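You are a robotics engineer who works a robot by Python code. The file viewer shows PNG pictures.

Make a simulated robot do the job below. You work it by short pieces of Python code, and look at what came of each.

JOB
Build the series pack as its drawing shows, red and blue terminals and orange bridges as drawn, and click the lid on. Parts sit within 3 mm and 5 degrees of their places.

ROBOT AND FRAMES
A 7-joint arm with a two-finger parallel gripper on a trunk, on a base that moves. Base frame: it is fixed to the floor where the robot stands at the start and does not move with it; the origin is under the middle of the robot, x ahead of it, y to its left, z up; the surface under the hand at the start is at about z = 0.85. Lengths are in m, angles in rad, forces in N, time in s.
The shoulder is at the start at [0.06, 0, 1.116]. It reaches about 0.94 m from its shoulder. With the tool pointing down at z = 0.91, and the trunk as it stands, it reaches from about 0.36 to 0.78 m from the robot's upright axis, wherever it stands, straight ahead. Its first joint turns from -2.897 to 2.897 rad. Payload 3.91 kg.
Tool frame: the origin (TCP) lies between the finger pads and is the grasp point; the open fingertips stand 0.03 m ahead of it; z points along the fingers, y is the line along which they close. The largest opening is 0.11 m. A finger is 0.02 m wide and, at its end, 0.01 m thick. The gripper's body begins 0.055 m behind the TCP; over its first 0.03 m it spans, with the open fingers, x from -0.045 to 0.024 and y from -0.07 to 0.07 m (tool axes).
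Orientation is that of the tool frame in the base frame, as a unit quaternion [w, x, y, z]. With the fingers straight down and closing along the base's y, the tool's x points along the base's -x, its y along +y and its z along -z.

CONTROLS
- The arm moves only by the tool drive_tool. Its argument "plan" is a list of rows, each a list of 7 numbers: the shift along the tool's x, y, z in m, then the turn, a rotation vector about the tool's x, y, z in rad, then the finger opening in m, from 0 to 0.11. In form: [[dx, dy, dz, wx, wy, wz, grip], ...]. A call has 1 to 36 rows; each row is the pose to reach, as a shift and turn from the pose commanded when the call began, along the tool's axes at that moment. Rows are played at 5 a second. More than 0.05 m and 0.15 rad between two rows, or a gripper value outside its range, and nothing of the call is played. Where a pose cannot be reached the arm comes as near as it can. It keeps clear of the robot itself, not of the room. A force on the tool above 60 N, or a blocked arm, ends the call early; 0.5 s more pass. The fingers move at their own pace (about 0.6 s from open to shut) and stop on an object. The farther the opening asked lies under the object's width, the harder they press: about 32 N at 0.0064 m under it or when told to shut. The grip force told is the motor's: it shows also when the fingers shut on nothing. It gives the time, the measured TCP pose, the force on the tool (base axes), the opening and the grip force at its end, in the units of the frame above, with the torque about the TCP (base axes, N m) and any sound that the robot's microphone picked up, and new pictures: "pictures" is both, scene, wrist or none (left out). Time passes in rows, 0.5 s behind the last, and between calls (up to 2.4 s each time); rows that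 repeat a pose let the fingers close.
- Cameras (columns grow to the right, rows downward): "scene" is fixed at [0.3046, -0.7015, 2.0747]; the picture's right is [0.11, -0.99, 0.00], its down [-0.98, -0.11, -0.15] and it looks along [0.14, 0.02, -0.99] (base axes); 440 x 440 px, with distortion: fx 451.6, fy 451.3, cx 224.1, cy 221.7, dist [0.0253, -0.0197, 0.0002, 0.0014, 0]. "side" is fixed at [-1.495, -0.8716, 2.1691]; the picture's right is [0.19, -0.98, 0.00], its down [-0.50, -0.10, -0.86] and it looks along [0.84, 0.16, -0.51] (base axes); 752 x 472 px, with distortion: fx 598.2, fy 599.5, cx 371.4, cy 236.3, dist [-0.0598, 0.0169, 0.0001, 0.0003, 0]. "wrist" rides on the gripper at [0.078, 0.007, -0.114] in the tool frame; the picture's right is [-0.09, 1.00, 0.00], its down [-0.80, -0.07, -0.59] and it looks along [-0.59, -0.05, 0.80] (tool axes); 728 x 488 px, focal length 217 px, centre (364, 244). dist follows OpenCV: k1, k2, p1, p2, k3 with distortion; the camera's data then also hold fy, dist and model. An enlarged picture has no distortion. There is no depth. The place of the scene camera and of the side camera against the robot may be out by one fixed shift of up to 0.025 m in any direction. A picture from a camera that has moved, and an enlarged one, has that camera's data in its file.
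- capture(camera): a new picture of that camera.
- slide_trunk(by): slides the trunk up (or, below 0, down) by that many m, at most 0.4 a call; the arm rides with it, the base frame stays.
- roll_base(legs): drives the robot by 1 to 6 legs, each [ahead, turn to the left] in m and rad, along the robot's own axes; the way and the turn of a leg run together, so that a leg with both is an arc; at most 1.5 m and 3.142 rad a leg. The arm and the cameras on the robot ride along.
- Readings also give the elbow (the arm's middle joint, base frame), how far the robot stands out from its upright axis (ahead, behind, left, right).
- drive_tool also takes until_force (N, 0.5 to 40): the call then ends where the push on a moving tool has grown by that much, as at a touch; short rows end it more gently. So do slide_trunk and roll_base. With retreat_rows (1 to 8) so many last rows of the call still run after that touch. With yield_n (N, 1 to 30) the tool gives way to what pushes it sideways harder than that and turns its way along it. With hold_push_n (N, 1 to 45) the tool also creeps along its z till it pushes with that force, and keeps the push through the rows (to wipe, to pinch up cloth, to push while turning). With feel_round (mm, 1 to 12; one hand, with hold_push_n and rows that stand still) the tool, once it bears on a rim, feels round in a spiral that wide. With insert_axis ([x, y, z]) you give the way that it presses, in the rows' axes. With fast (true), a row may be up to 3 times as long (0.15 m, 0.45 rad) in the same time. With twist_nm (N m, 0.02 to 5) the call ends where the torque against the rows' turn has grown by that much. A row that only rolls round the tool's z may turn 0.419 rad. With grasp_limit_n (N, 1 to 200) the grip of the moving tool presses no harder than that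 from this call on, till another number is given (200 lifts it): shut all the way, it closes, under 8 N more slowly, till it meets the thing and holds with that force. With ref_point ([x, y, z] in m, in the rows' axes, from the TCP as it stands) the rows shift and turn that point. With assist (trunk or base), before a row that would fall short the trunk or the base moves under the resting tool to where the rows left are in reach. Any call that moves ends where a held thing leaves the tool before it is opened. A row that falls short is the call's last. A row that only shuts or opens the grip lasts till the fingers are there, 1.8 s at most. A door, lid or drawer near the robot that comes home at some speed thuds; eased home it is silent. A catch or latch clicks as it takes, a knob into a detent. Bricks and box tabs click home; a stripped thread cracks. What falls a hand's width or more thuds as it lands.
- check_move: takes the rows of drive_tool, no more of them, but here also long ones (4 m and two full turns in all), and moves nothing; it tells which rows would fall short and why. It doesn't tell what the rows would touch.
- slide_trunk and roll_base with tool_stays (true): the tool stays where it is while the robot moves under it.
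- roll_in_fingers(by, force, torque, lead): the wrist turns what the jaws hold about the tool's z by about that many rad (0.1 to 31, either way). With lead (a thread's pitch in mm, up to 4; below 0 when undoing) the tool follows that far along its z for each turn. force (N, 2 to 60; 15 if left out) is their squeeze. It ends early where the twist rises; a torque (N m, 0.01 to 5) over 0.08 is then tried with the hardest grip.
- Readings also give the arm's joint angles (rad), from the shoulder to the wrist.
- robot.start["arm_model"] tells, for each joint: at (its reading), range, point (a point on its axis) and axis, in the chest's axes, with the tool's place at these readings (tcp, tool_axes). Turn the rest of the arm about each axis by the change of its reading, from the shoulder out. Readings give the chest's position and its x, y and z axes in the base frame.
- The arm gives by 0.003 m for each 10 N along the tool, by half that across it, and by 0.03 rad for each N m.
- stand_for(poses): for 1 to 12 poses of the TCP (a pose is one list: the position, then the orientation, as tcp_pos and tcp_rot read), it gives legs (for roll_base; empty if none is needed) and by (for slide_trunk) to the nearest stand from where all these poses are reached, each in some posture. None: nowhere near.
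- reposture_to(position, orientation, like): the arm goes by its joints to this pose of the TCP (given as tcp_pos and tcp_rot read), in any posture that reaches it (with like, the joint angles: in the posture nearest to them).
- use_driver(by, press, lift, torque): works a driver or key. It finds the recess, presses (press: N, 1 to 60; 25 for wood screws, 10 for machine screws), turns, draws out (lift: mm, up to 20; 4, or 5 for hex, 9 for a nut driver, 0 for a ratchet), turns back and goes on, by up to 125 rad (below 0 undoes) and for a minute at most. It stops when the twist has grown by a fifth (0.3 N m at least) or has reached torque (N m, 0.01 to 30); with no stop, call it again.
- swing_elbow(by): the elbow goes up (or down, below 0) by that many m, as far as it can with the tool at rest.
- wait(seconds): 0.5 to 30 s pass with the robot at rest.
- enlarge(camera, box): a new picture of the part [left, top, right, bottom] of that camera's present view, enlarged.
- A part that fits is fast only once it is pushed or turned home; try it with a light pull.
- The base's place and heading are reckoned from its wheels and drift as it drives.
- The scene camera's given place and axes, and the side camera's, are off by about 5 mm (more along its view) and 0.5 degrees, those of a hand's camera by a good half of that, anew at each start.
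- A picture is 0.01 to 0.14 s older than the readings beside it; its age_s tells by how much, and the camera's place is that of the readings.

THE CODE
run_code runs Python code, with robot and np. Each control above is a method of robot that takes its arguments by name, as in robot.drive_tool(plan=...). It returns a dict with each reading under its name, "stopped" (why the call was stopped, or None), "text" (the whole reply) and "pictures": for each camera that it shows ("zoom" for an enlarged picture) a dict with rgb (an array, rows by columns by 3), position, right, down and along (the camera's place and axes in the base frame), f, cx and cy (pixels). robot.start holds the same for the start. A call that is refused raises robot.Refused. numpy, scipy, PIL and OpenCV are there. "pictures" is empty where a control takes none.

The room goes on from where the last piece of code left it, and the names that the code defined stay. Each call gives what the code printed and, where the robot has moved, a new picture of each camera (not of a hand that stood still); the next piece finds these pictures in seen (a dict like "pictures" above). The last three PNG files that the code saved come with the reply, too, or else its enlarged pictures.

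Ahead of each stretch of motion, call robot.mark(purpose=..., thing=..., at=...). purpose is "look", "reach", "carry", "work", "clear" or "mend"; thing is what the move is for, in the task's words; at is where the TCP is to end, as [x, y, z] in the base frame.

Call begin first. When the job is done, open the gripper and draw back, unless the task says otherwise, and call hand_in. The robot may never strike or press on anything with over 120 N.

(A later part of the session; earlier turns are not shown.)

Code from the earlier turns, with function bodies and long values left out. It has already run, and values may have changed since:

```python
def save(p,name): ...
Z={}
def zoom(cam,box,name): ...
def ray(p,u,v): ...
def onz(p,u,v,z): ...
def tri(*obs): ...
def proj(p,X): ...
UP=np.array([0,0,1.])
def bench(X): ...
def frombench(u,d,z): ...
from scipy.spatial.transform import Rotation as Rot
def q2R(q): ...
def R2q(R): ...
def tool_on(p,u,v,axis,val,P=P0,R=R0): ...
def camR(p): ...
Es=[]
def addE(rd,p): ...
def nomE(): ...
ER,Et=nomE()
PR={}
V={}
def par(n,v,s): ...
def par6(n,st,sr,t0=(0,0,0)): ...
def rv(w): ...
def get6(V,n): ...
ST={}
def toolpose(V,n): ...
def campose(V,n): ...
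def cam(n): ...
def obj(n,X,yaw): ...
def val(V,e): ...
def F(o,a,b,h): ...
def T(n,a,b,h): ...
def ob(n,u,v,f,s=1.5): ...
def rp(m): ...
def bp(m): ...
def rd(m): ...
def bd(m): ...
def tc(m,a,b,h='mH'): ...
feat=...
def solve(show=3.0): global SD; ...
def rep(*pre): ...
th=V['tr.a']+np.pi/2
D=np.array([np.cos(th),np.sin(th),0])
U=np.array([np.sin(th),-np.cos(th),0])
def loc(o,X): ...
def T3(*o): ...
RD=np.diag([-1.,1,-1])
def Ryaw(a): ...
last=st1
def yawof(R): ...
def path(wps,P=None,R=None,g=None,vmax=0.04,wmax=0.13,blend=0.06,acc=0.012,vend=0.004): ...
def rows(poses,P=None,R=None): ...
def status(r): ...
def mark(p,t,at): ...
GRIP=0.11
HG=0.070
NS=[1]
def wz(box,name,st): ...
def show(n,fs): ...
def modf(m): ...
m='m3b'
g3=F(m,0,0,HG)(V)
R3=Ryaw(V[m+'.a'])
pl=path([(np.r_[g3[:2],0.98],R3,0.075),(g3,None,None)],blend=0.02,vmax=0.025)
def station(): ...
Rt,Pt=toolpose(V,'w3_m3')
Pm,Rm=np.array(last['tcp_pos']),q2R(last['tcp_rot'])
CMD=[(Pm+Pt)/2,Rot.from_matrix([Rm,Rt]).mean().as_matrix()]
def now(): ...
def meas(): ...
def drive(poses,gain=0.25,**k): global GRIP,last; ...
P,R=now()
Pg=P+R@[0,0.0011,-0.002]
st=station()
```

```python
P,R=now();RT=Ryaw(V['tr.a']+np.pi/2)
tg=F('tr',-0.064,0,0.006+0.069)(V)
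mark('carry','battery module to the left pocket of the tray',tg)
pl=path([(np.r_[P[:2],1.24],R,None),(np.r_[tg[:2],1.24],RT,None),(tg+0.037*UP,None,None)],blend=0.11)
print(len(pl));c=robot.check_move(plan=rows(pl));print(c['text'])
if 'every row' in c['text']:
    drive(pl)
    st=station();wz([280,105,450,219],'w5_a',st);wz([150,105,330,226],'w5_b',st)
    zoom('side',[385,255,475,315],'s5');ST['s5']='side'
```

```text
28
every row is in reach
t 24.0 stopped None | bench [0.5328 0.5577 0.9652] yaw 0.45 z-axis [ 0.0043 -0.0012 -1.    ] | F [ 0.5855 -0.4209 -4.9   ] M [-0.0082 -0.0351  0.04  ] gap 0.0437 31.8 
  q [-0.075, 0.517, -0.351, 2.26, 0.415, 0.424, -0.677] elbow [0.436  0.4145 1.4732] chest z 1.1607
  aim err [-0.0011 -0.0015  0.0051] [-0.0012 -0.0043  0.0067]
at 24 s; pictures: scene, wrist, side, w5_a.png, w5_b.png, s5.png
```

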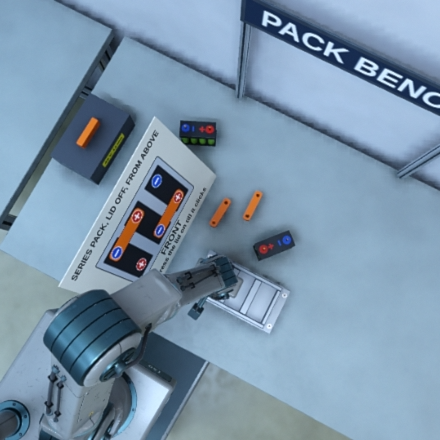

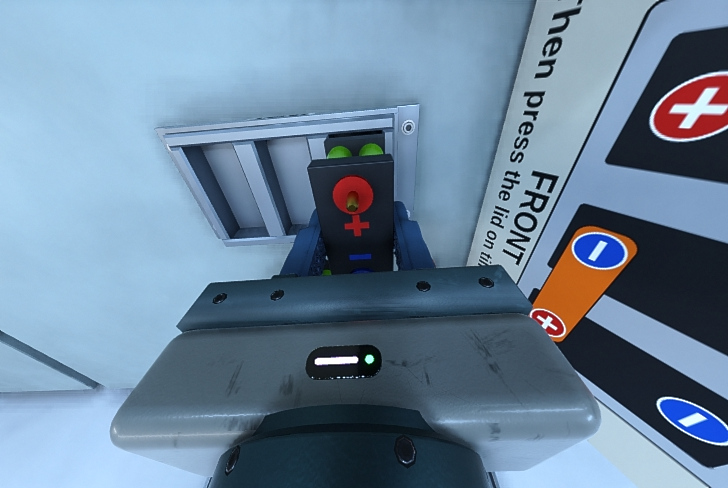

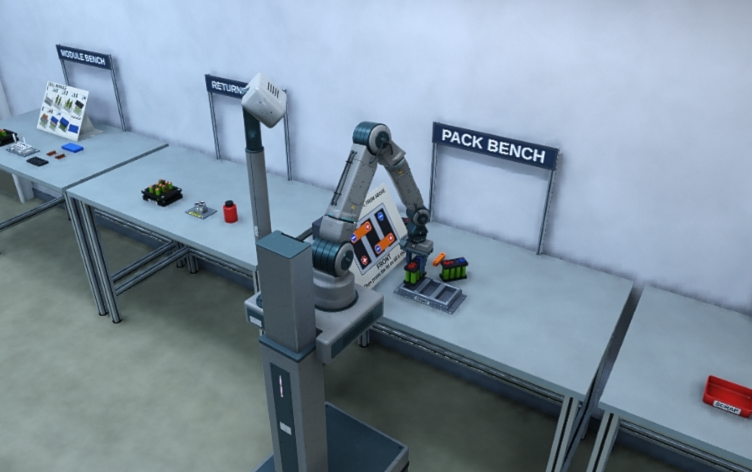

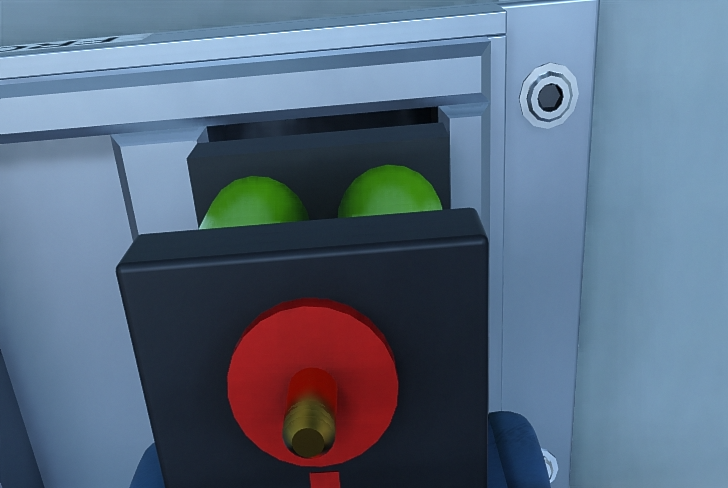

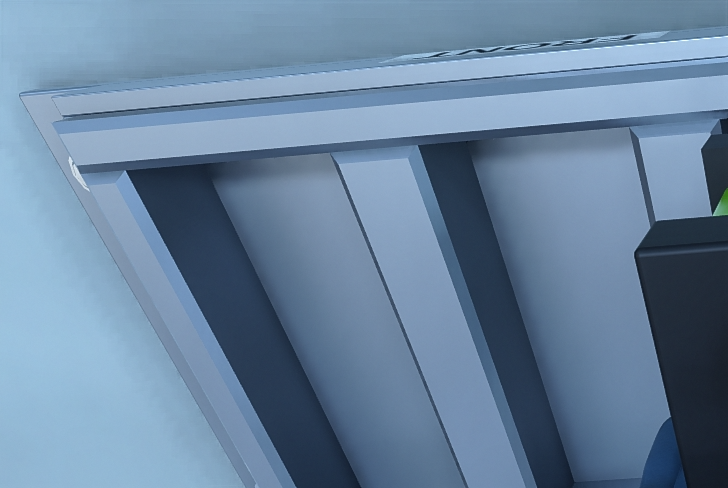

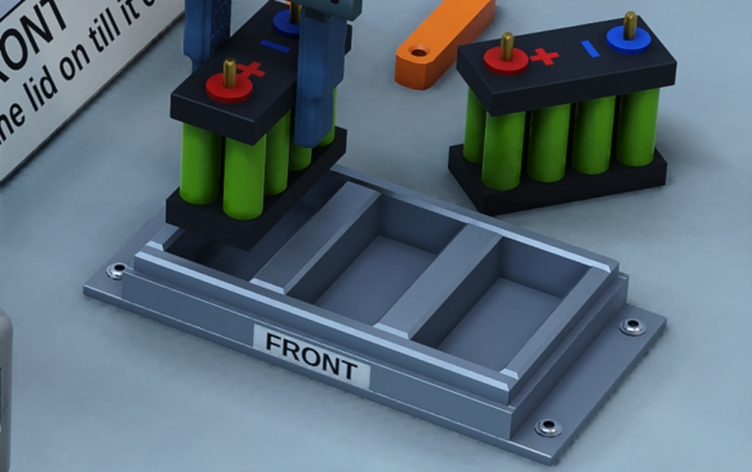

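```python
for n,v,s in [('rh',.031,.002),('dw',.007,.001),('dl',.046,.002),('px',.121,.002),('py',.063,.002),('ph',.004,.002),('ex',.094,.003),('e1',.051,.002),('e2',.057,.002),('fl',.006,.002),('kw',.022,.001),('kl',.048,.001)]: par(n,v,s)
def held(n,z,x=0,free=False):
    par6(n,[0.01,0.0003,0.01],[0.005,0.03,0.005] if not free else 0.03,(x,0,z))
def H(n,pic,a,b,h):
    # object axes at rest: a=-x tool, b=+y tool, h=-z tool
    def f(V,C=None):
        R,P=toolpose(V,pic);dR,t=get6(V,n);return P+R@(t+dR@RD@np.array([val(V,a),val(V,b),val(V,h)]))
    return f
def div(k,s,e): return F('tr',lambda V:k*V['mp']+s*V['dw'],'dl' if e>0 else '-dl','rh')
def flo(k,s,e): return F('tr',lambda V:2*k*V['mp']+s*V['kw'],'kl' if e>0 else '-kl','fl')
held('h3',0.069);p_='w5_a'
def h3(a,b,h): return H('h3','w5_a',a,b,h)
for a in [('w5_a',549.5,96.5,feat['tray screw FL'],2.5),('w5_a',307.5,442.5,h3('-mp',0,'mP')),('w5_a',116,269,h3('-mL','-mW','mH')),('w5_a',489,238,h3('-mL','mW','mH')),('w5_a',196,143,h3('-mL','-mW',0)),('w5_a',443,122,h3('-mL','mW',0)),
('w5_a',121,147,div(-1,1,-1)),('w5_a',481,57,F('tr','-ex','-e2','rh')),('w5_a',481,93,F('tr','-ex','-e1','rh')),('w5_a',599,0,F('tr','-px','-py','ph'),3),
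('w5_b',343,165,div(1,1,-1)),('w5_b',409,158,div(1,-1,-1)),('w5_b',639,139,div(-1,1,-1)),('w5_b',20,95,F('tr','px','-py','ph')),('w5_b',573,481,flo(0,1,1),2),
('s5',229,61,h3('-mp',0,'mP')),('s5',228,85,h3('-mp',0,'mD')),('s5',171,94,h3('-mL','mW','mH')),('s5',254,122,h3('-mL','-mW','mH')),('s5',166,222,h3('-mL','mW',0)),('s5',249,251,h3('-mL','-mW',0)),
('s5',118,268,feat['tray screw FL']),('s5',633,324,feat['tray screw BR']),('s5',548,425,feat['tray screw FR']),('s5',83,288,F('tr','-px','-py','ph')),('s5',552,460,F('tr','px','-py','ph')),('s5',667,317,F('tr','px','py','ph')),
('s_tray',276,220,div(-1,1,-1)),('w1_tray',316,145,div(-1,1,-1),3),('s_tray',249,211,div(-1,-1,-1)),('w1_tray',351,140,div(-1,-1,-1)),('s_tray',407,267,div(1,1,-1)),('s_tray',379,257,div(1,-1,-1)),('w1_tray',208,165,div(1,-1,-1)),
('s_tray',255,121,flo(-1,-1,1)),('s_tray',378,164,flo(0,-1,1)),('s_tray',509,209,flo(1,-1,1),3),('w1_tray',487,360,flo(-1,1,1)),('w1_tray',367,378,flo(0,1,1)),('w1_tray',251,397,flo(1,1,1)),
('t_trL',137.5,80,feat['tray screw BL']),('t_trL',43.5,259,feat['tray screw FL']),('t_trR',371.5,192.5,feat['tray screw BR']),('t_trR',281,375.5,feat['tray screw FR']),
('t_trL',283,150,div(-1,-1,1)),('t_trL',311,164,div(-1,1,1)),('t_trL',187,339,div(-1,-1,-1)),('t_trL',216,354,div(-1,1,-1)),('t_trR',203,97,div(1,-1,1)),('t_trR',232,112,div(1,1,1)),('t_trR',107,287,div(1,-1,-1)),('t_trR',136,302,div(1,1,-1)),
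]: ob(*a)
solve();rep('wr','st5','h3','tr');print({n:round(float(V[n]),4) for n in V if '.' not in n})
def relheld(n,pic,o='tr'):
    c=loc(o,H(n,pic,0,0,0)(V));a=loc(o,H(n,pic,1,0,0)(V))-c;u=loc(o,H(n,pic,0,0,1)(V))-c
    print('bottom centre in',o,c,'long axis',a,'up',u)
relheld('h3','w5_a')
Rt,Pt=toolpose(V,'w5_a');print('tool fit',bench(Pt),'read',bench(meas()[0]),'cmd',bench(CMD[0]))
c=robot.capture(camera='wrist');print(c['text'])
```

```text
rms 0.5144773366157581
wr.tx=0.0005(0.0006) wr.rx=-0.0032(0.0009) wr.ty=0.0033(0.0002) wr.ry=0.0026(0.0014) wr.tz=0.0009(0.0011) wr.rz=-0.0035(0.0014)
st5.tx=0.0002(0.0006) st5.rx=-0.0004(0.0016) st5.ty=-0.0003(0.0006) st5.ry=-0.0006(0.0019) st5.tz=-0.0000(0.0005) st5.rz=0.0010(0.0016)
h3.tx=0.0001(0.0006) h3.rx=0.0007(0.0021) h3.ty=0.0000(0.0002) h3.ry=0.0034(0.0031) h3.tz=0.0694(0.0013) h3.rz=0.0046(0.0031)
tr.x=0.3129(0.0008) tr.y=-0.7555(0.0008) tr.a=-1.9300(0.0019)
{'z0': 0.8483, 'mL': 0.0477, 'mW': 0.0218, 'mH': 0.0718, 'mp': 0.0319, 'mD': 0.0751, 'mP': 0.0886, 'bH': 0.0146, 'sx': 0.1119, 'sy': 0.0452, 'sh': 0.0075, 'lL': 0.0993, 'lW': 0.0615, 'lH': 0.0794, 'fw': 0.0093, 'fz': 0.03, 'fy': 0.0553, 'gx': 0.0231, 'gz': -0.0633, 'g1': 0.0455, 'g2': 0.025, 'rh': 0.0307, 'dw': 0.0072, 'dl': 0.0464, 'px': 0.1217, 'py': 0.0621, 'ph': 0.0037, 'ex': 0.0948, 'e1': 0.0505, 'e2': 0.0564, 'fl': 0.0056, 'kw': 0.0226, 'kl': 0.0483}
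bottom centre in tr [-0.0644 -0.001   0.0461] long axis [-0.0027  1.     -0.0065] up [-0.0044  0.0064  1.    ]
tool fit [0.5325 0.558  0.9638] read [0.5328 0.5577 0.9652] cmd [0.5336 0.5588 0.9613]
taken
at 24 s; pictures: none, as the robot has not moved
```

```python
def objpose_held(n,pic):
    c=H(n,pic,0,0,0)(V);M=np.stack([H(n,pic,*e)(V)-c for e in np.eye(3)],1);return c,M
def goal(n,pic,Pgoal,yaw,k=1.0):
    """commanded tool pose that brings the held object's origin to Pgoal with that yaw, upright"""
    c,M=objpose_held(n,pic);Rt,Pt=toolpose(V,pic)
    dR=rv(k*Rot.from_matrix(rv([0,0,yaw])@M.T).as_rotvec());Pn=Pgoal+dR@(Pt-c)
    return CMD[0]+(Pn-Pt),dR@CMD[1]
Pn,Rn=goal('h3','w5_a',F('tr',-2*V['mp'],0,'fl')(V),V['tr.a']+np.pi/2,0.8)
print(bench(Pn-CMD[0]))
mark('carry','battery module into the left pocket',Pn)
pl=[(Pn+h*UP,Rn,0.03) for h in (0.035,0.030,0.025,0.020,0.015,0.010,0.006,0.003,0.001,-0.001,-0.002)]
drive(pl,until_force=12)
st=station();wz([280,105,450,219],'w6_a',st);zoom('side',[385,255,475,315],'s6');ST['s6']='side'
```

```text
[ 0.0008  0.0006 -0.0405]
t 25.7 stopped stopped in row 6: the force on the tool changed by as much as was asked; the commanded pose now lies on the row's line, as far along as the tool got | bench [0.5338 0.559  0.9462] yaw 0.09 z-axis [-0.0027  0.0036 -1.    ] | F [-1.9658 -0.7388 -4.6   ] M [-0.1206  0.0935  0.1   ] gap 0.0437 31.2 
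  q [-0.023, 0.559, -0.298, 2.258, 0.452, 0.377, -0.712] elbow [0.4438 0.4258 1.4644] chest z 1.1607
  >> stopped in row 6: the force on the tool changed by as much as was asked; the commanded pose now lies on the row's line, as far along as the tool got
  aim err [-0.0006 -0.0004  0.0273] [-0.0013  0.0002  0.0009]
  (commanded pose taken from the reading)
at 26 s; pictures: scene, wrist, side, w6_a.png, s6.png
```

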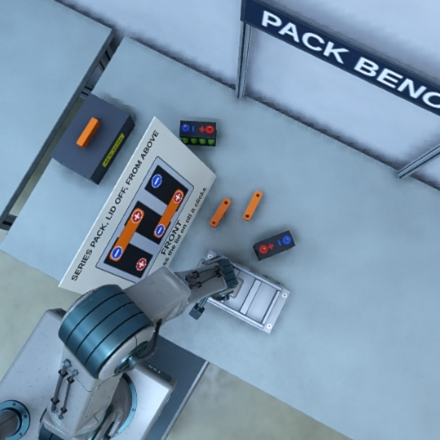

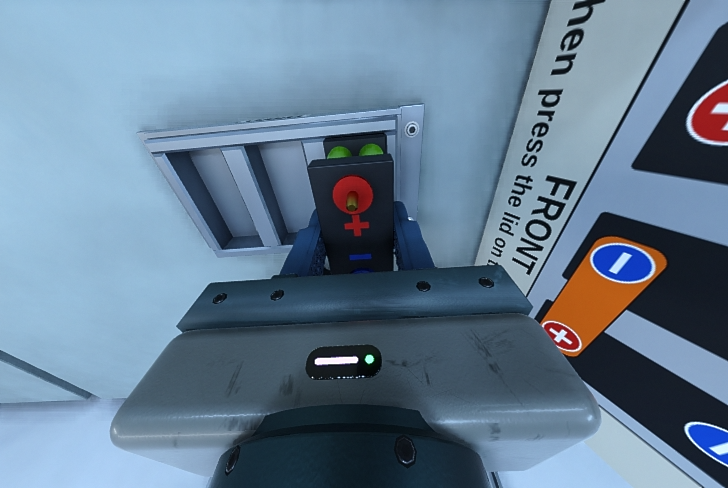

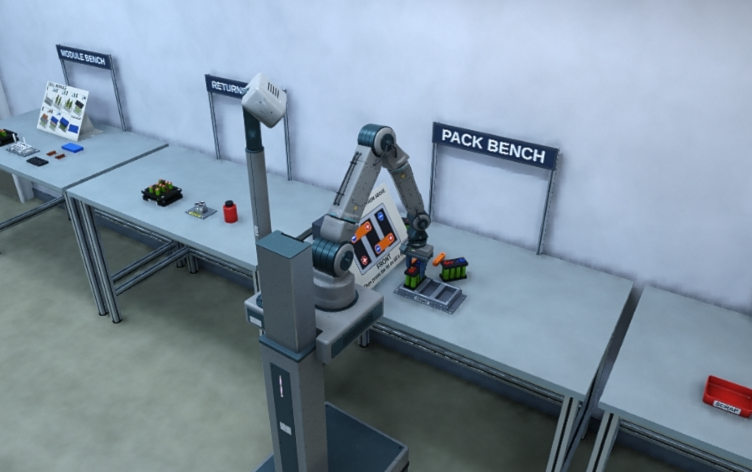

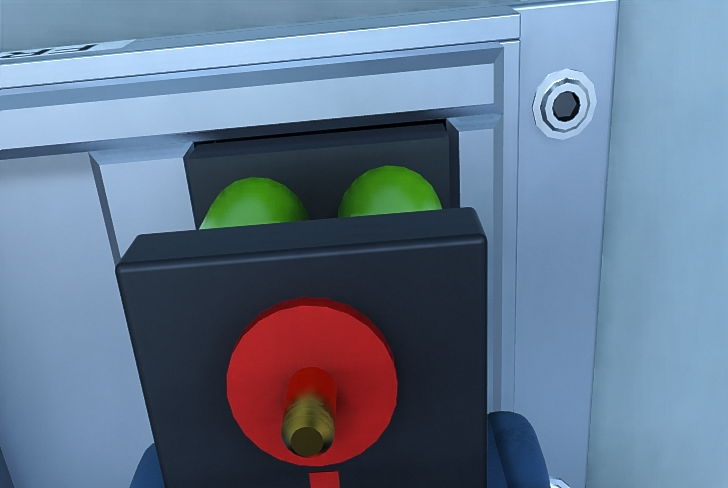

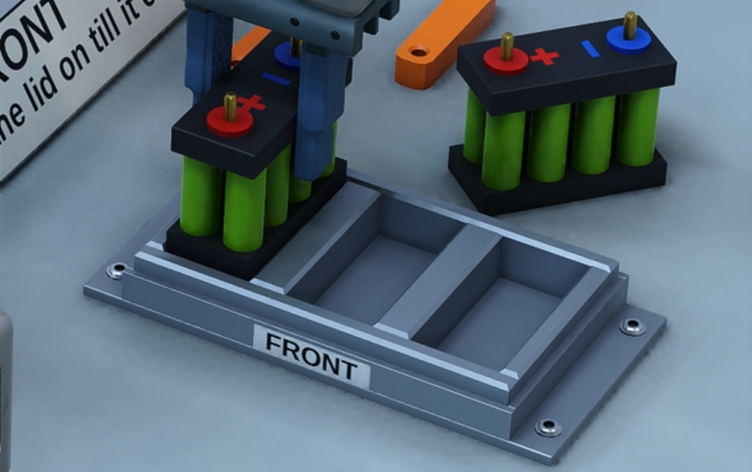

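```python
def h3(a,b,h): return H('h3','w6_a',a,b,h)
for a in [('w6_a',564.5,104,feat['tray screw FL'],2.5),('w6_a',101,165,div(-1,1,-1)),('w6_a',183,157,div(-1,-1,-1)),('w6_a',494,63,F('tr','-ex','-e2','rh')),('w6_a',493,103,F('tr','-ex','-e1','rh')),
('s6',230,95.5,h3('-mp',0,'mP')),('s6',229.5,119,h3('-mp',0,'mD')),('s6',172,127,h3('-mL','mW','mH')),('s6',255,155,h3('-mL','-mW','mH'))]: ob(*a)
solve();rep('st6','h3','tr');relheld('h3','w6_a')
for uv in [(192,141),(446,118)]: print(loc('tr',onz(cam('w6_a'),*uv,V['z0']+0.028)))
Rt,Pt=toolpose(V,'w6_a');print('tool fit',bench(Pt),'read',bench(meas()[0]),'aim',bench(Pn))
```

```text
rms 0.5171850912581475
st6.tx=-0.0009(0.0005) st6.rx=0.0001(0.0019) st6.ty=0.0003(0.0005) st6.ry=0.0003(0.0019) st6.tz=0.0000(0.0005) st6.rz=0.0004(0.0018)
h3.tx=0.0001(0.0006) h3.rx=0.0008(0.0021) h3.ty=0.0000(0.0002) h3.ry=0.0033(0.0031) h3.tz=0.0693(0.0013) h3.rz=0.0041(0.0031)
tr.x=0.3135(0.0007) tr.y=-0.7556(0.0006) tr.a=-1.9291(0.0018)
bottom centre in tr [-0.0636 -0.0001  0.0277] long axis [ 0.0048  1.     -0.0021] up [0.0043 0.0021 1.    ]
[-0.0411 -0.0484  0.028 ]
[-0.0866 -0.0482  0.028 ]
tool fit [0.5337 0.5592 0.9454] read [0.5338 0.559  0.9462] aim [0.5344 0.5594 0.9209]
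at 26 s; pictures: none, as the robot has not moved
```

```python
CMD[:]=[np.r_[Pn[:2],0.9458],Rn]
Pn,Rn=goal('h3','w6_a',F('tr',-2*V['mp']-0.0004,-0.0002,'fl')(V),V['tr.a']+np.pi/2,0.8)
print(bench(Pn-CMD[0]))
pl=[(Pn+h*UP,Rn,0.03) for h in (0.021,0.018,0.014,0.010,0.006,0.003,0.001,-0.001,-0.002)]
drive(pl,until_force=15)
st=station();wz([280,105,450,219],'w7_a',st);zoom('side',[385,255,475,315],'s7');ST['s7']='side'
```

```text
[-0.0009 -0.0002 -0.0221]
t 27.7 stopped None | bench [0.5328 0.5601 0.9237] yaw 0.2 z-axis [-0.002  -0.0004 -1.    ] | F [-2.3282 -1.1955  2.1   ] M [-0.2868  0.0525  0.05  ] gap 0.0437 32.0 
  q [0.012, 0.616, -0.253, 2.25, 0.475, 0.323, -0.733] elbow [0.449  0.4429 1.449 ] chest z 1.1609
  aim err [-0.0007  0.0009  0.002 ] [-0.0069  0.0029 -0.001 ]
at 28 s; pictures: scene, wrist, side, w7_a.png, s7.png
```

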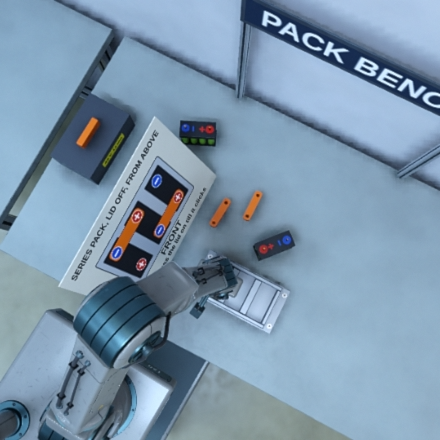

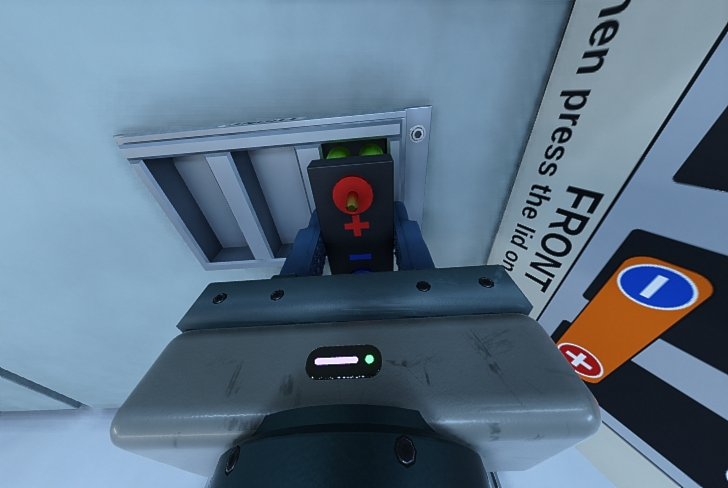

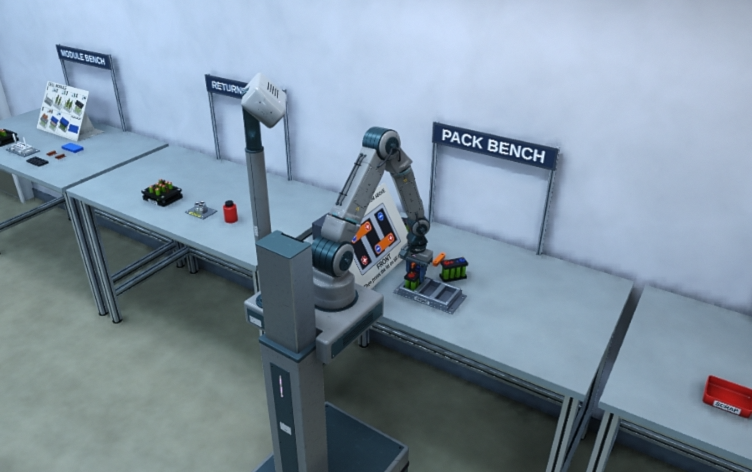

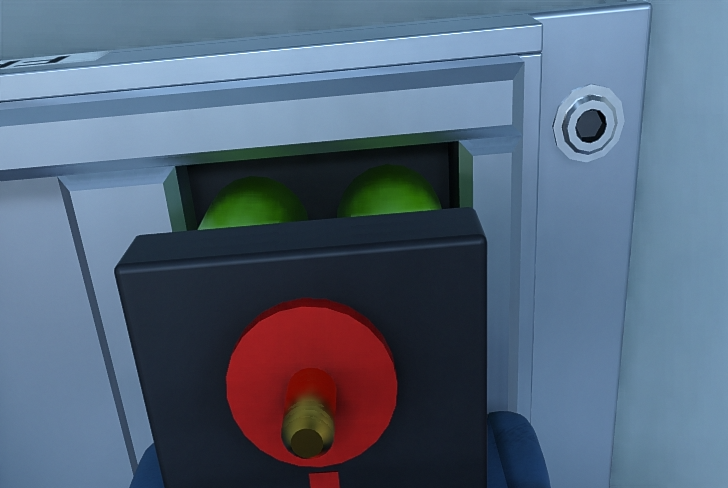

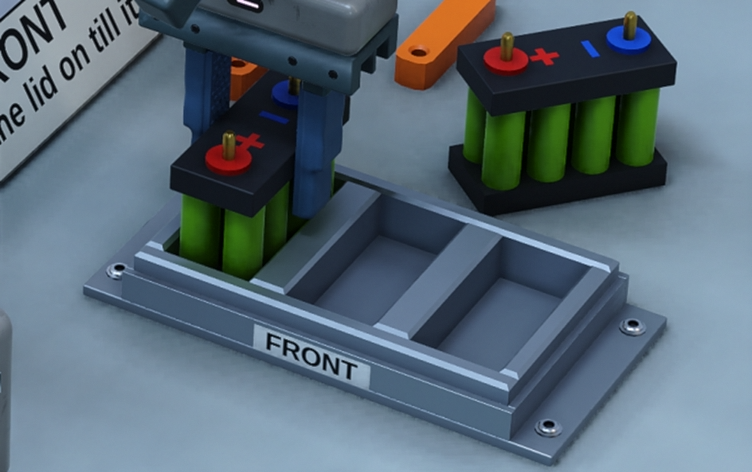

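```python
P,R=now()
mark('clear','battery module in the left pocket',P+0.08*UP)
drive([(P+0.001*UP,R,0.062)],gain=0.0)
g2=F('m2',-0.010,0,HG)(V);R2=Ryaw(V['m2.a']-np.pi)
P,R=now()
mark('reach','battery module behind the drawing',g2)
pl=path([(np.r_[P[:2],1.03],R,0.062),(frombench(0.43,0.89,1.03),R2,0.075),(g2+0.07*UP+0.01*D,R2,None)],blend=0.06)
for p in pl: print(bench(p[0]),round(np.degrees(yawof(p[1])-th)))
c=robot.check_move(plan=rows(pl));print(c['text'])
if 'every row' in c['text']:
    drive(pl)
    st=station();wz([280,105,450,219],'w8_a',st);zoom('side',[340,150,475,275],'s8');ST['s8']='side';show('w8_a',modf('m2'))
```

```text
t 28.9 stopped None | bench [0.5329 0.5596 0.924 ] yaw 0.2 z-axis [ 0.0037  0.0129 -0.9999] | F [0.0936 0.0352 0.7   ] M [0.0187 0.007  0.02  ] gap 0.0617 0.0 
  q [0.024, 0.616, -0.239, 2.258, 0.482, 0.3, -0.744] elbow [0.451  0.4412 1.4499] chest z 1.1607
  aim err [-0.0004  0.0001  0.0008] [ 0.0081 -0.0035 -0.0007]
[0.5333 0.5594 0.9341] 0
[0.5333 0.5594 0.9569] 0
[0.5329 0.5607 0.9914] 0
[0.5266 0.5811 1.0221] -2
[0.516 0.615 1.03 ] -9
[0.505  0.6501 1.03  ] -16
[0.494  0.6852 1.03  ] -24
[0.483  0.7204 1.03  ] -31
[0.472  0.7555 1.03  ] -39
[0.4611 0.7906 1.03  ] -46
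[0.4501 0.8257 1.03  ] -54
[0.4357 0.8594 1.0286] -61
[0.4091 0.8845 1.0219] -66
[0.3728 0.8946 1.01  ] -66
[0.3411 0.8971 0.9989] -66
[0.3206 0.8987 0.9917] -66
[0.3113 0.8995 0.9884] -66
every row is in reach
t 32.9 stopped None | bench [0.3117 0.9006 0.9878] yaw -65.68 z-axis [ 0.0071  0.0014 -1.    ] | F [-0.5032 -0.0823 -0.4   ] M [ 0.0164 -0.0152  0.04  ] gap 0.0748 0.1 
  q [-0.387, 1.267, -0.59, 0.644, 0.572, 1.328, 1.129] elbow [0.3242 0.5503 1.2455] chest z 1.1612
  aim err [ 0.0004  0.0012 -0.0006] [ 0.0014 -0.0071 -0.0003]
rp [296.4 507.4]
bp [247.2 172. ]
rd [299.6 474.7]
bd [254.4 154. ]
t-- [404.1 520.9]
t-+ [214.4 535. ]
t++ [113.6  60.4]
t+- [371.8  34.8]
b-- [393.6 388.5]
b-+ [244.3 400.6]
b++ [178.5  17.9]
b+- [367.3  -1.1]
at 33 s; pictures: scene, wrist, side, w8_a.png, s8.png
```

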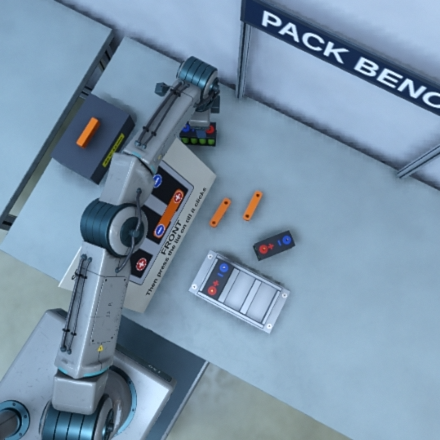

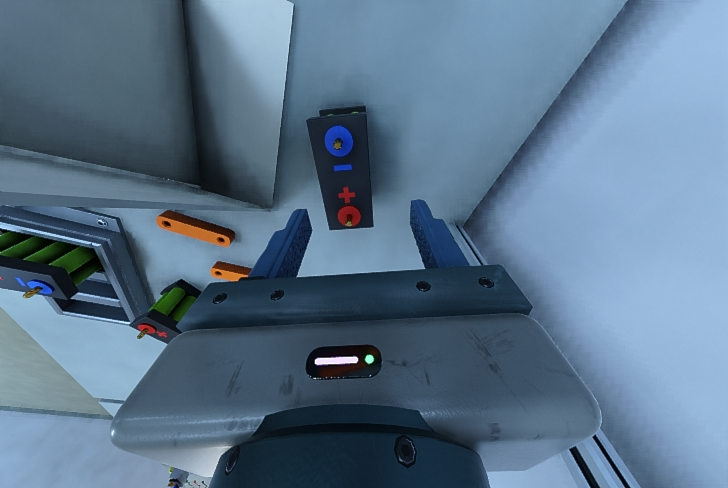

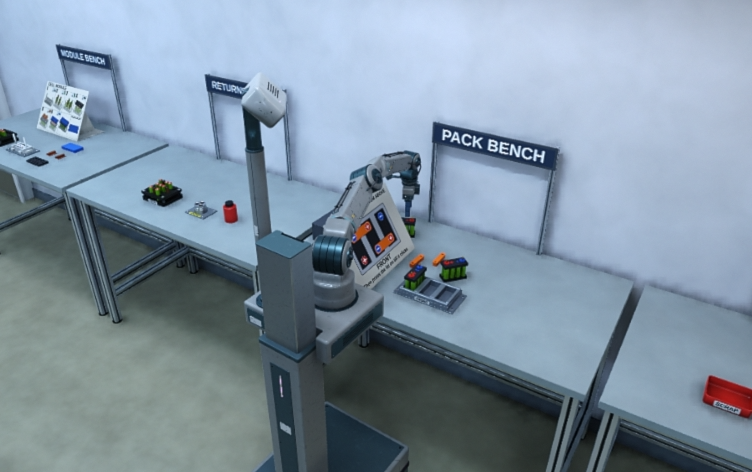

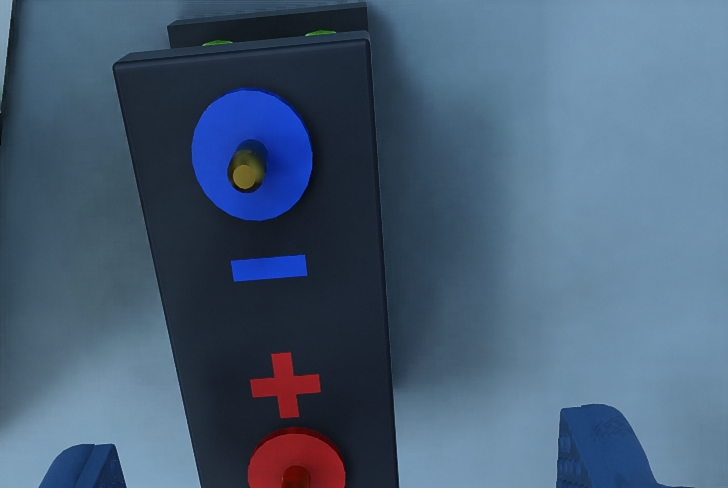

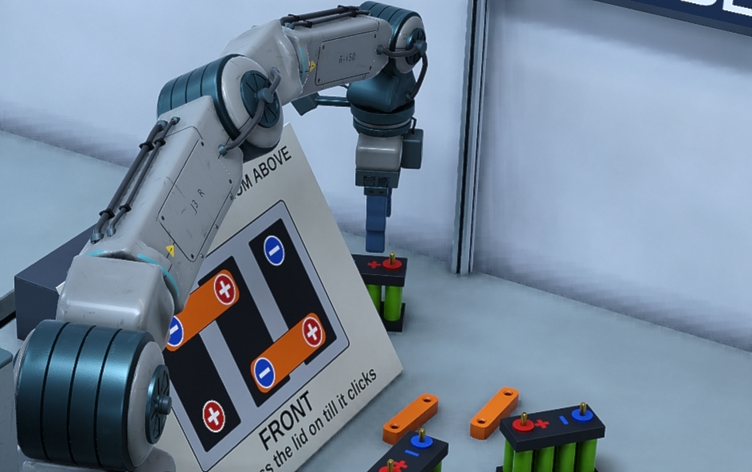

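```python
m='m2'
for a in [('w8_a',244.5,176.5,bp(m)),('w8_a',252,155,bd(m),2),('w8_a',112,65,tc(m,1,1)),('w8_a',371,39,tc(m,1,-1)),('w8_a',176,20,tc(m,1,1,0)),('w8_a',366,2,tc(m,1,-1,0))]: ob(*a)
solve();rep('st8','m2','wr')
print('board BR from wrist',bench(onz(cam('w8_a'),(273-280)*4.282,(208-105)*4.282,V['z0']+0.002)))
g2=F('m2',-0.010,0,0.071)(V);R2=Ryaw(V['m2.a']-np.pi)
Rt,Pt=toolpose(V,'w8_a');print(bench(Pt),bench(CMD[0]),bench(g2))
print('body corner',bench(g2+R2@[0.024,-0.057,-0.07]))
CMD[0]=(CMD[0]+Pt)/2
mark('reach','battery module behind the drawing',g2)
pl=path([(g2+0.035*UP+0.002*D,R2,0.072),(g2,R2,0.066)],vmax=0.015,blend=0.02)
drive(pl)
st=station();wz([280,105,450,219],'w9_a',st);show('w9_a',modf('m2'));zoom('side',[340,150,475,275],'s9');ST['s9']='side'
```

```text
rms 0.5181376664667983
st8.tx=0.0001(0.0006) st8.rx=-0.0002(0.0017) st8.ty=0.0002(0.0005) st8.ry=-0.0003(0.0017) st8.tz=-0.0002(0.0006) st8.rz=0.0001(0.0019)
m2.x=0.7222(0.0006) m2.y=-0.5944(0.0006) m2.a=1.6351(0.0039)
wr.tx=0.0008(0.0005) wr.rx=-0.0034(0.0008) wr.ty=0.0033(0.0002) wr.ry=0.0022(0.0013) wr.tz=0.0006(0.0010) wr.rz=-0.0040(0.0013)
board BR from wrist [0.3927 0.8117 0.8508]
[0.3103 0.9012 0.9864] [0.3114 0.8998 0.9883] [0.3115 0.8892 0.9198]
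body corner [0.3131 0.8274 0.9898]
t 34.5 stopped None | bench [0.3123 0.8887 0.9214] yaw -65.68 z-axis [ 0.0041  0.0048 -1.    ] | F [-0.2337 -0.5152 -0.4   ] M [ 0.0468  0.0176 -0.02  ] gap 0.0663 0.0 
  q [-0.422, 1.314, -0.6, 0.768, 0.625, 1.187, 1.079] elbow [0.3089 0.5508 1.2263] chest z 1.1603
  aim err [ 0.0008 -0.0005  0.0016] [ 0.0048 -0.0041  0.0008]
rp [349.  758.2]
bp [295.3 342.5]
rd [349.4 695.5]
bd [301.1 299.1]
t-- [484.5 741.6]
t-+ [232.3 757.2]
t++ [ 92.6 166.7]
t+- [482.1 130.9]
b-- [449.8 519.1]
b-+ [264.3 532.6]
b++ [185.5  73.2]
b+- [436.   49.2]
at 35 s; pictures: scene, wrist, side, w9_a.png, s9.png
```

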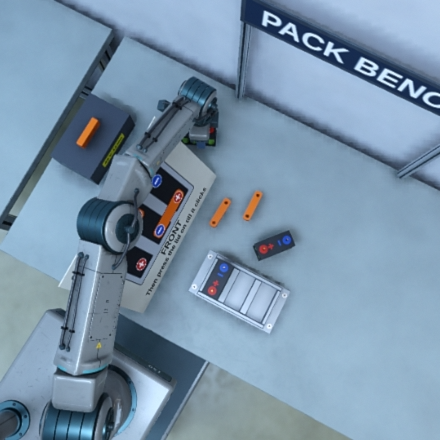

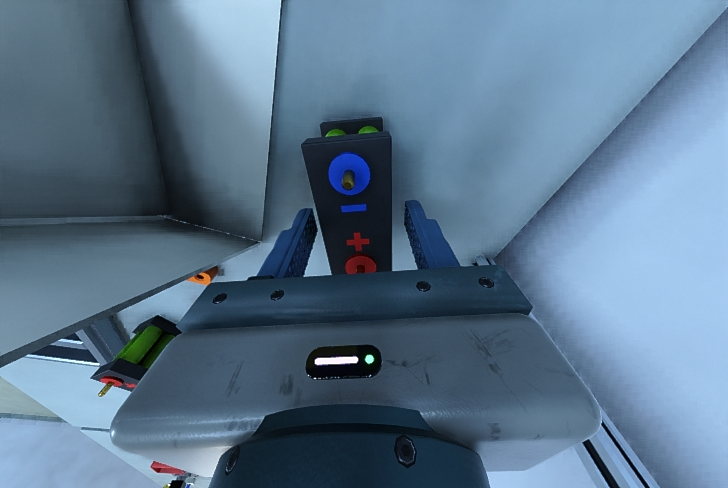

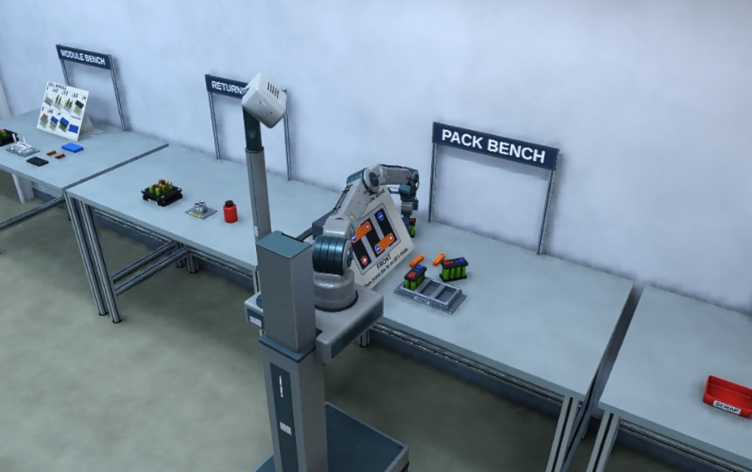

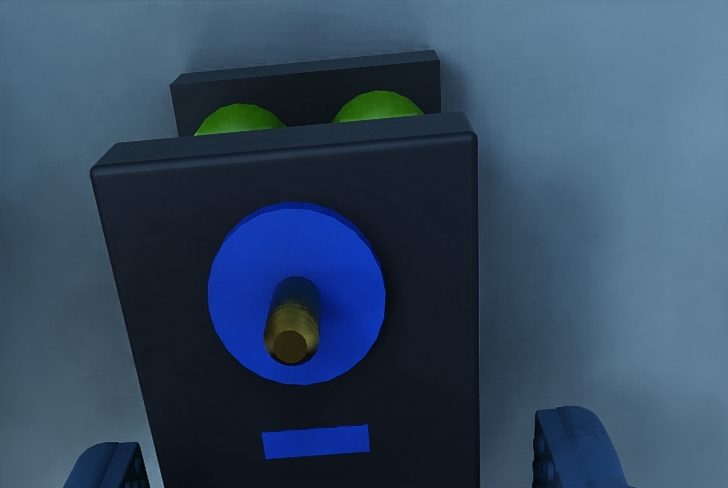

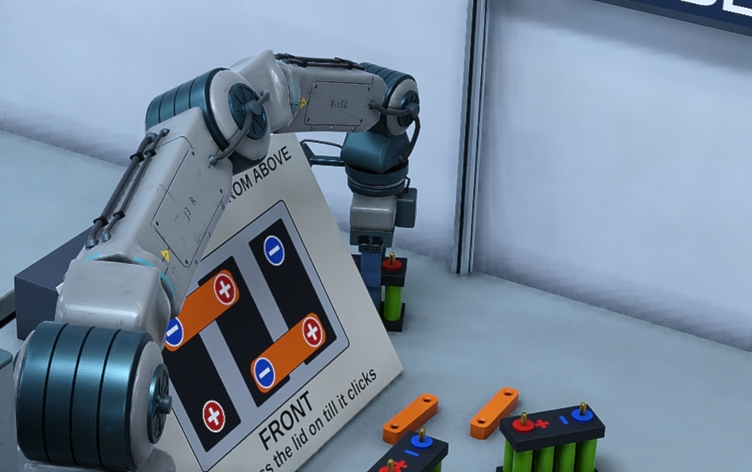

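```python
P,R=now()
drive([(P-0.001*UP,R,0.03)],gain=0.1)
if abs(last['finger_gap']-0.0435)<0.002:
    P,R=now();RT=Ryaw(V['tr.a']+np.pi/2)
    tg=F('tr',0,0.010,0.0056+0.071)(V)
    mark('carry','battery module to the middle pocket of the tray',tg)
    pl=path([(P+0.05*UP+0.006*D+0.003*U,R,None),(frombench(0.44,0.885,1.06),R,None),(np.r_[tg[:2],1.07],RT,None),(tg+0.037*UP,None,None)],blend=0.06)
    for p in pl: print(bench(p[0]),round(np.degrees(yawof(p[1])-th)))
    c=robot.check_move(plan=rows(pl));print(c['text'])
    if 'every row' in c['text']:
        drive(pl)
        st=station();wz([270,90,440,204],'w10_a',st);wz([200,80,520,294],'w10_b',st)
        zoom('side',[385,255,475,315],'s10');ST['s10']='side'
```

```text
t 35.1 stopped None | bench [0.3121 0.8887 0.9214] yaw -65.68 z-axis [ 0.002   0.01   -0.9999] | F [-0.0597  1.58    1.4   ] M [ 0.2141  0.1125 -0.01  ] gap 0.0441 31.9 
  q [-0.424, 1.309, -0.6, 0.778, 0.627, 1.176, 1.075] elbow [0.3107 0.5476 1.2297] chest z 1.1604
  aim err [ 0.0004 -0.0004  0.0022] [ 0.0088 -0.001   0.0006]
[0.3124 0.8903 0.9301] -66
[0.3148 0.8928 0.9523] -66
[0.334  0.8931 0.9802] -66
[0.3644 0.8911 1.0053] -66
[0.3964 0.8884 1.0284] -66
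[0.4282 0.877  1.0484] -66
[0.454  0.8523 1.0594] -60
[0.4724 0.8199 1.0621] -53
[0.489  0.7864 1.0631] -45
[0.5057 0.7529 1.0642] -38
[0.5223 0.7193 1.0652] -31
[0.539  0.6858 1.0663] -23
[0.5556 0.6523 1.0674] -16
[0.5723 0.6188 1.0683] -8
[0.5883 0.5866 1.0596] -1
[0.5967 0.5697 1.0269] 0
[0.597  0.5691 0.9937] 0
[0.597  0.5691 0.9722] 0
[0.597  0.5691 0.9624] 0
every row is in reach
t 39.3 stopped None | bench [0.5976 0.5684 0.9598] yaw -0.13 z-axis [-0.0023  0.0016 -1.    ] | F [ 0.5616  0.2111 -4.7   ] M [ 0.0796 -0.0128  0.    ] gap 0.0442 32.2 
  q [0.07, 0.578, -0.365, 2.157, 0.442, 0.478, -0.831] elbow [0.4669 0.4285 1.4577] chest z 1.1608
  aim err [ 0.0006 -0.0007 -0.0026] [ 0.0016  0.0023 -0.0033]
at 39 s; pictures: scene, wrist, side, w10_a.png, w10_b.png, s10.png
```

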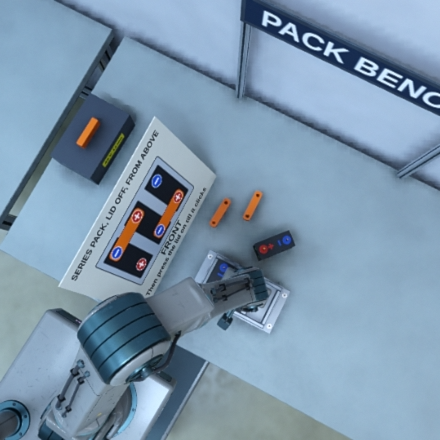

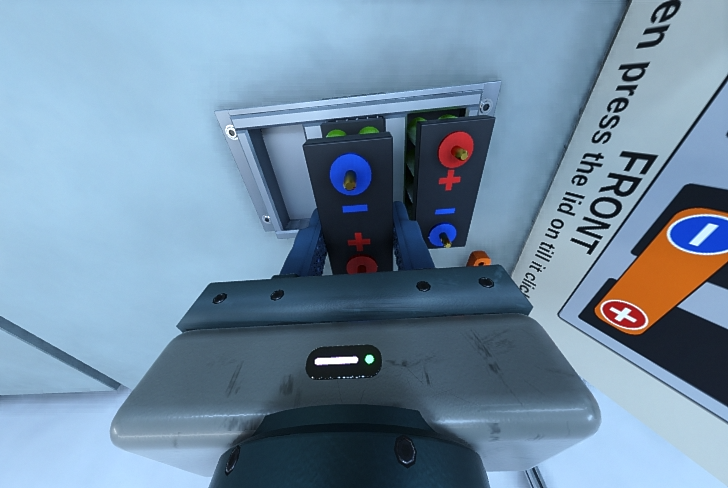

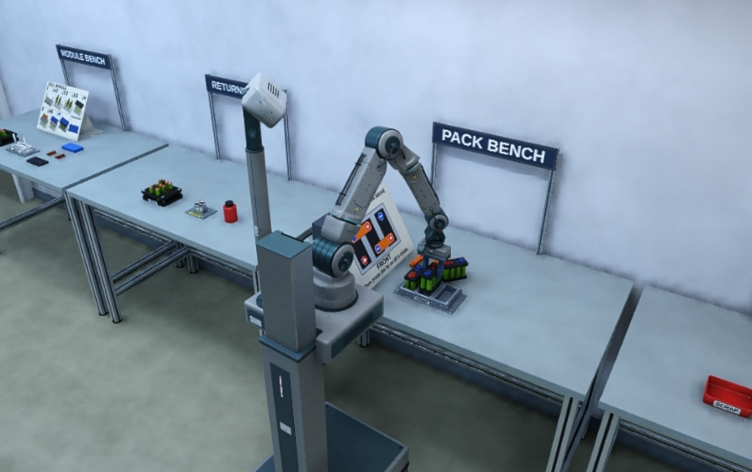

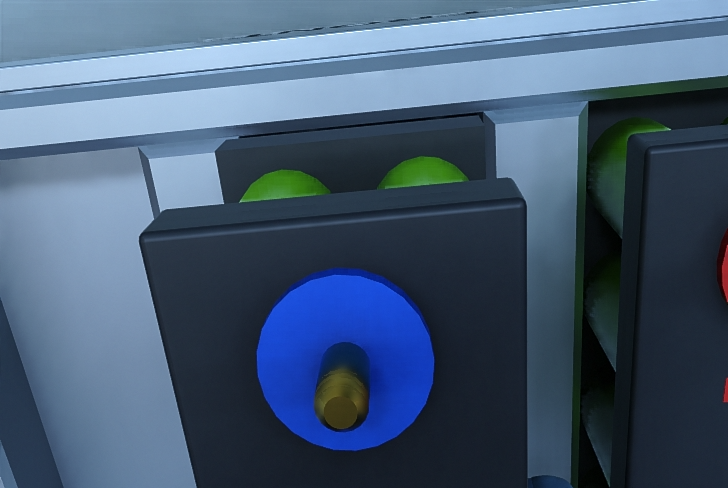

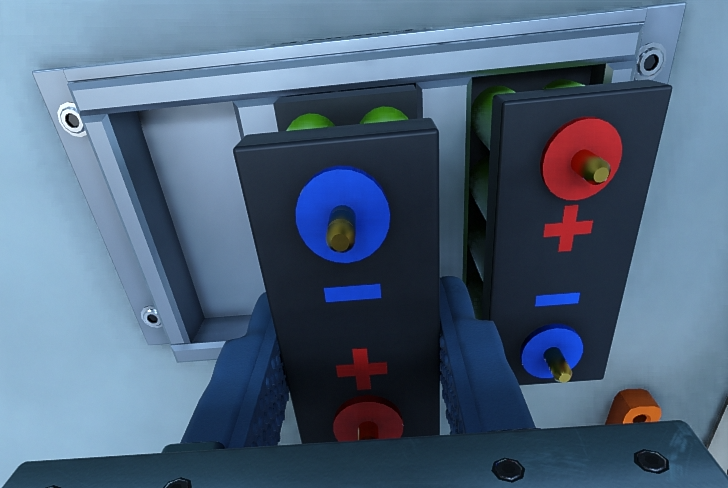

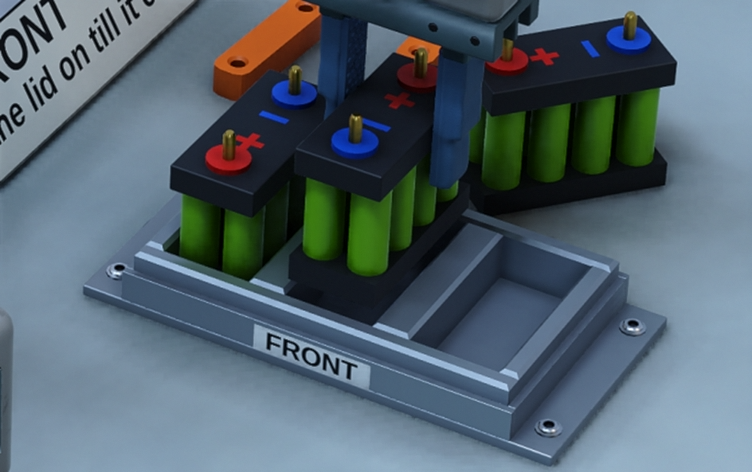

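```python
held('h2',0.072,0.010)
def h(a,b,c): return H('h2','w10_a',a,b,c)
obj('pL',F('tr',-0.064,0,0)(V),V['tr.a']+np.pi/2);par('pL.z',0.006,0.003);m='pL'
for a in [('w10_a',340.5,413,h('-mp',0,'mP')),('w10_a',138,238,h('-mL','-mW','mH')),('w10_a',527,200,h('-mL','mW','mH')),('w10_a',227,139,h('-mL','-mW',0)),('w10_a',478,115,h('-mL','mW',0)),
('w10_a',149,158,div(1,1,-1)),('w10_a',496,124,div(-1,1,-1)),('w10_a',579,116,div(-1,-1,-1)),
('w10_b',33,72,F('tr','px','-py','ph')),('w10_b',685,3,F('tr','-px','-py','ph')),('w10_b',148,344,F('tr','px','py','ph')),('w10_b',71,120,feat['tray screw FR']),('w10_b',651,61,feat['tray screw FL']),('w10_b',151,318,feat['tray screw BR']),
('w10_b',601,175,rp(m)),('w10_b',564.5,376.5,bp(m)),('w10_b',582,160,rd(m)),('w10_b',552,353,bd(m)),('w10_b',671,87,tc(m,-1,1)),('w10_b',504,101,tc(m,-1,-1)),('w10_b',604,379,tc(m,1,1)),
('s10',228,132.5,rp(m)),('s10',295,67.5,bp(m)),('s10',228,157,rd(m)),('s10',170,165,tc(m,-1,1)),('s10',253,193,tc(m,-1,-1)),
('s10',355.5,117.5,h('-mp',0,'mP')),('s10',421,51,h('mp',0,'mP')),('s10',354.5,141,h('-mp',0,'mD')),('s10',295,149,h('-mL','mW','mH')),('s10',380,177,h('-mL','-mW','mH')),
]: ob(*a)
solve();rep('st10','h2','tr','pL','wr');relheld('h2','w10_a');print('pL in tray',loc('tr',F('pL',0,0,0)(V)),V['pL.a']-V['tr.a']-np.pi/2)
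Rt,Pt=toolpose(V,'w10_a');print('tool fit',bench(Pt),'read',bench(meas()[0]),'cmd',bench(CMD[0]))
```

```text
rms 0.5225145647260173
st10.tx=-0.0007(0.0004) st10.rx=0.0006(0.0015) st10.ty=0.0006(0.0004) st10.ry=0.0004(0.0018) st10.tz=0.0007(0.0004) st10.rz=0.0006(0.0015)
h2.tx=0.0112(0.0005) h2.rx=0.0038(0.0021) h2.ty=-0.0001(0.0002) h2.ry=0.0100(0.0028) h2.tz=0.0710(0.0011) h2.rz=-0.0014(0.0029)
tr.x=0.3134(0.0005) tr.y=-0.7557(0.0004) tr.a=-1.9292(0.0015)
pL.x=0.3363(0.0006) pL.y=-0.6964(0.0004) pL.a=-0.3592(0.0043) pL.z=0.0058(0.0005)
wr.tx=0.0010(0.0005) wr.rx=-0.0039(0.0008) wr.ty=0.0032(0.0002) wr.ry=0.0019(0.0013) wr.tz=0.0003(0.0010) wr.rz=-0.0045(0.0012)
bottom centre in tr [ 0.001  -0.0015  0.0392] long axis [ 0.0016  0.9999 -0.0108] up [-0.0022  0.0108  0.9999]
pL in tray [-0.0636  0.0006  0.0058] -0.0007943769728950834
tool fit [0.5981 0.5691 0.959 ] read [0.5976 0.5684 0.9598] cmd [0.5972 0.5689 0.9617]
at 39 s; pictures: none, as the robot has not moved
```

```python
Pn,Rn=goal('h2','w10_a',F('tr',-0.0002,0,'fl')(V),V['tr.a']+np.pi/2,0.8)
print(bench(Pn-CMD[0]))
mark('carry','battery module into the middle pocket',Pn)
pl=[(Pn+h_*UP,Rn,0.03) for h_ in (0.031,0.028,0.025,0.0225,0.020,0.016,0.011,0.007,0.004,0.001,-0.001,-0.002)]
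drive(pl,until_force=16)
st=station();wz([270,90,440,204],'w11_a',st);zoom('side',[385,255,475,315],'s11');ST['s11']='side'
```

```text
[-0.0011  0.0008 -0.0335]
t 42.0 stopped None | bench [0.5974 0.569  0.9266] yaw -0.02 z-axis [-0.0038  0.0095 -0.9999] | F [ 0.8192  0.0942 -2.9   ] M [-0.0164  0.0152  0.03  ] gap 0.0442 31.4 
  q [0.131, 0.651, -0.29, 2.154, 0.492, 0.396, -0.876] elbow [0.4844 0.4459 1.4416] chest z 1.1608
  aim err [ 0.0013 -0.0007  0.0004] [ 0.0005  0.0014 -0.0017]
at 42 s; pictures: scene, wrist, side, w11_a.png, s11.png
```

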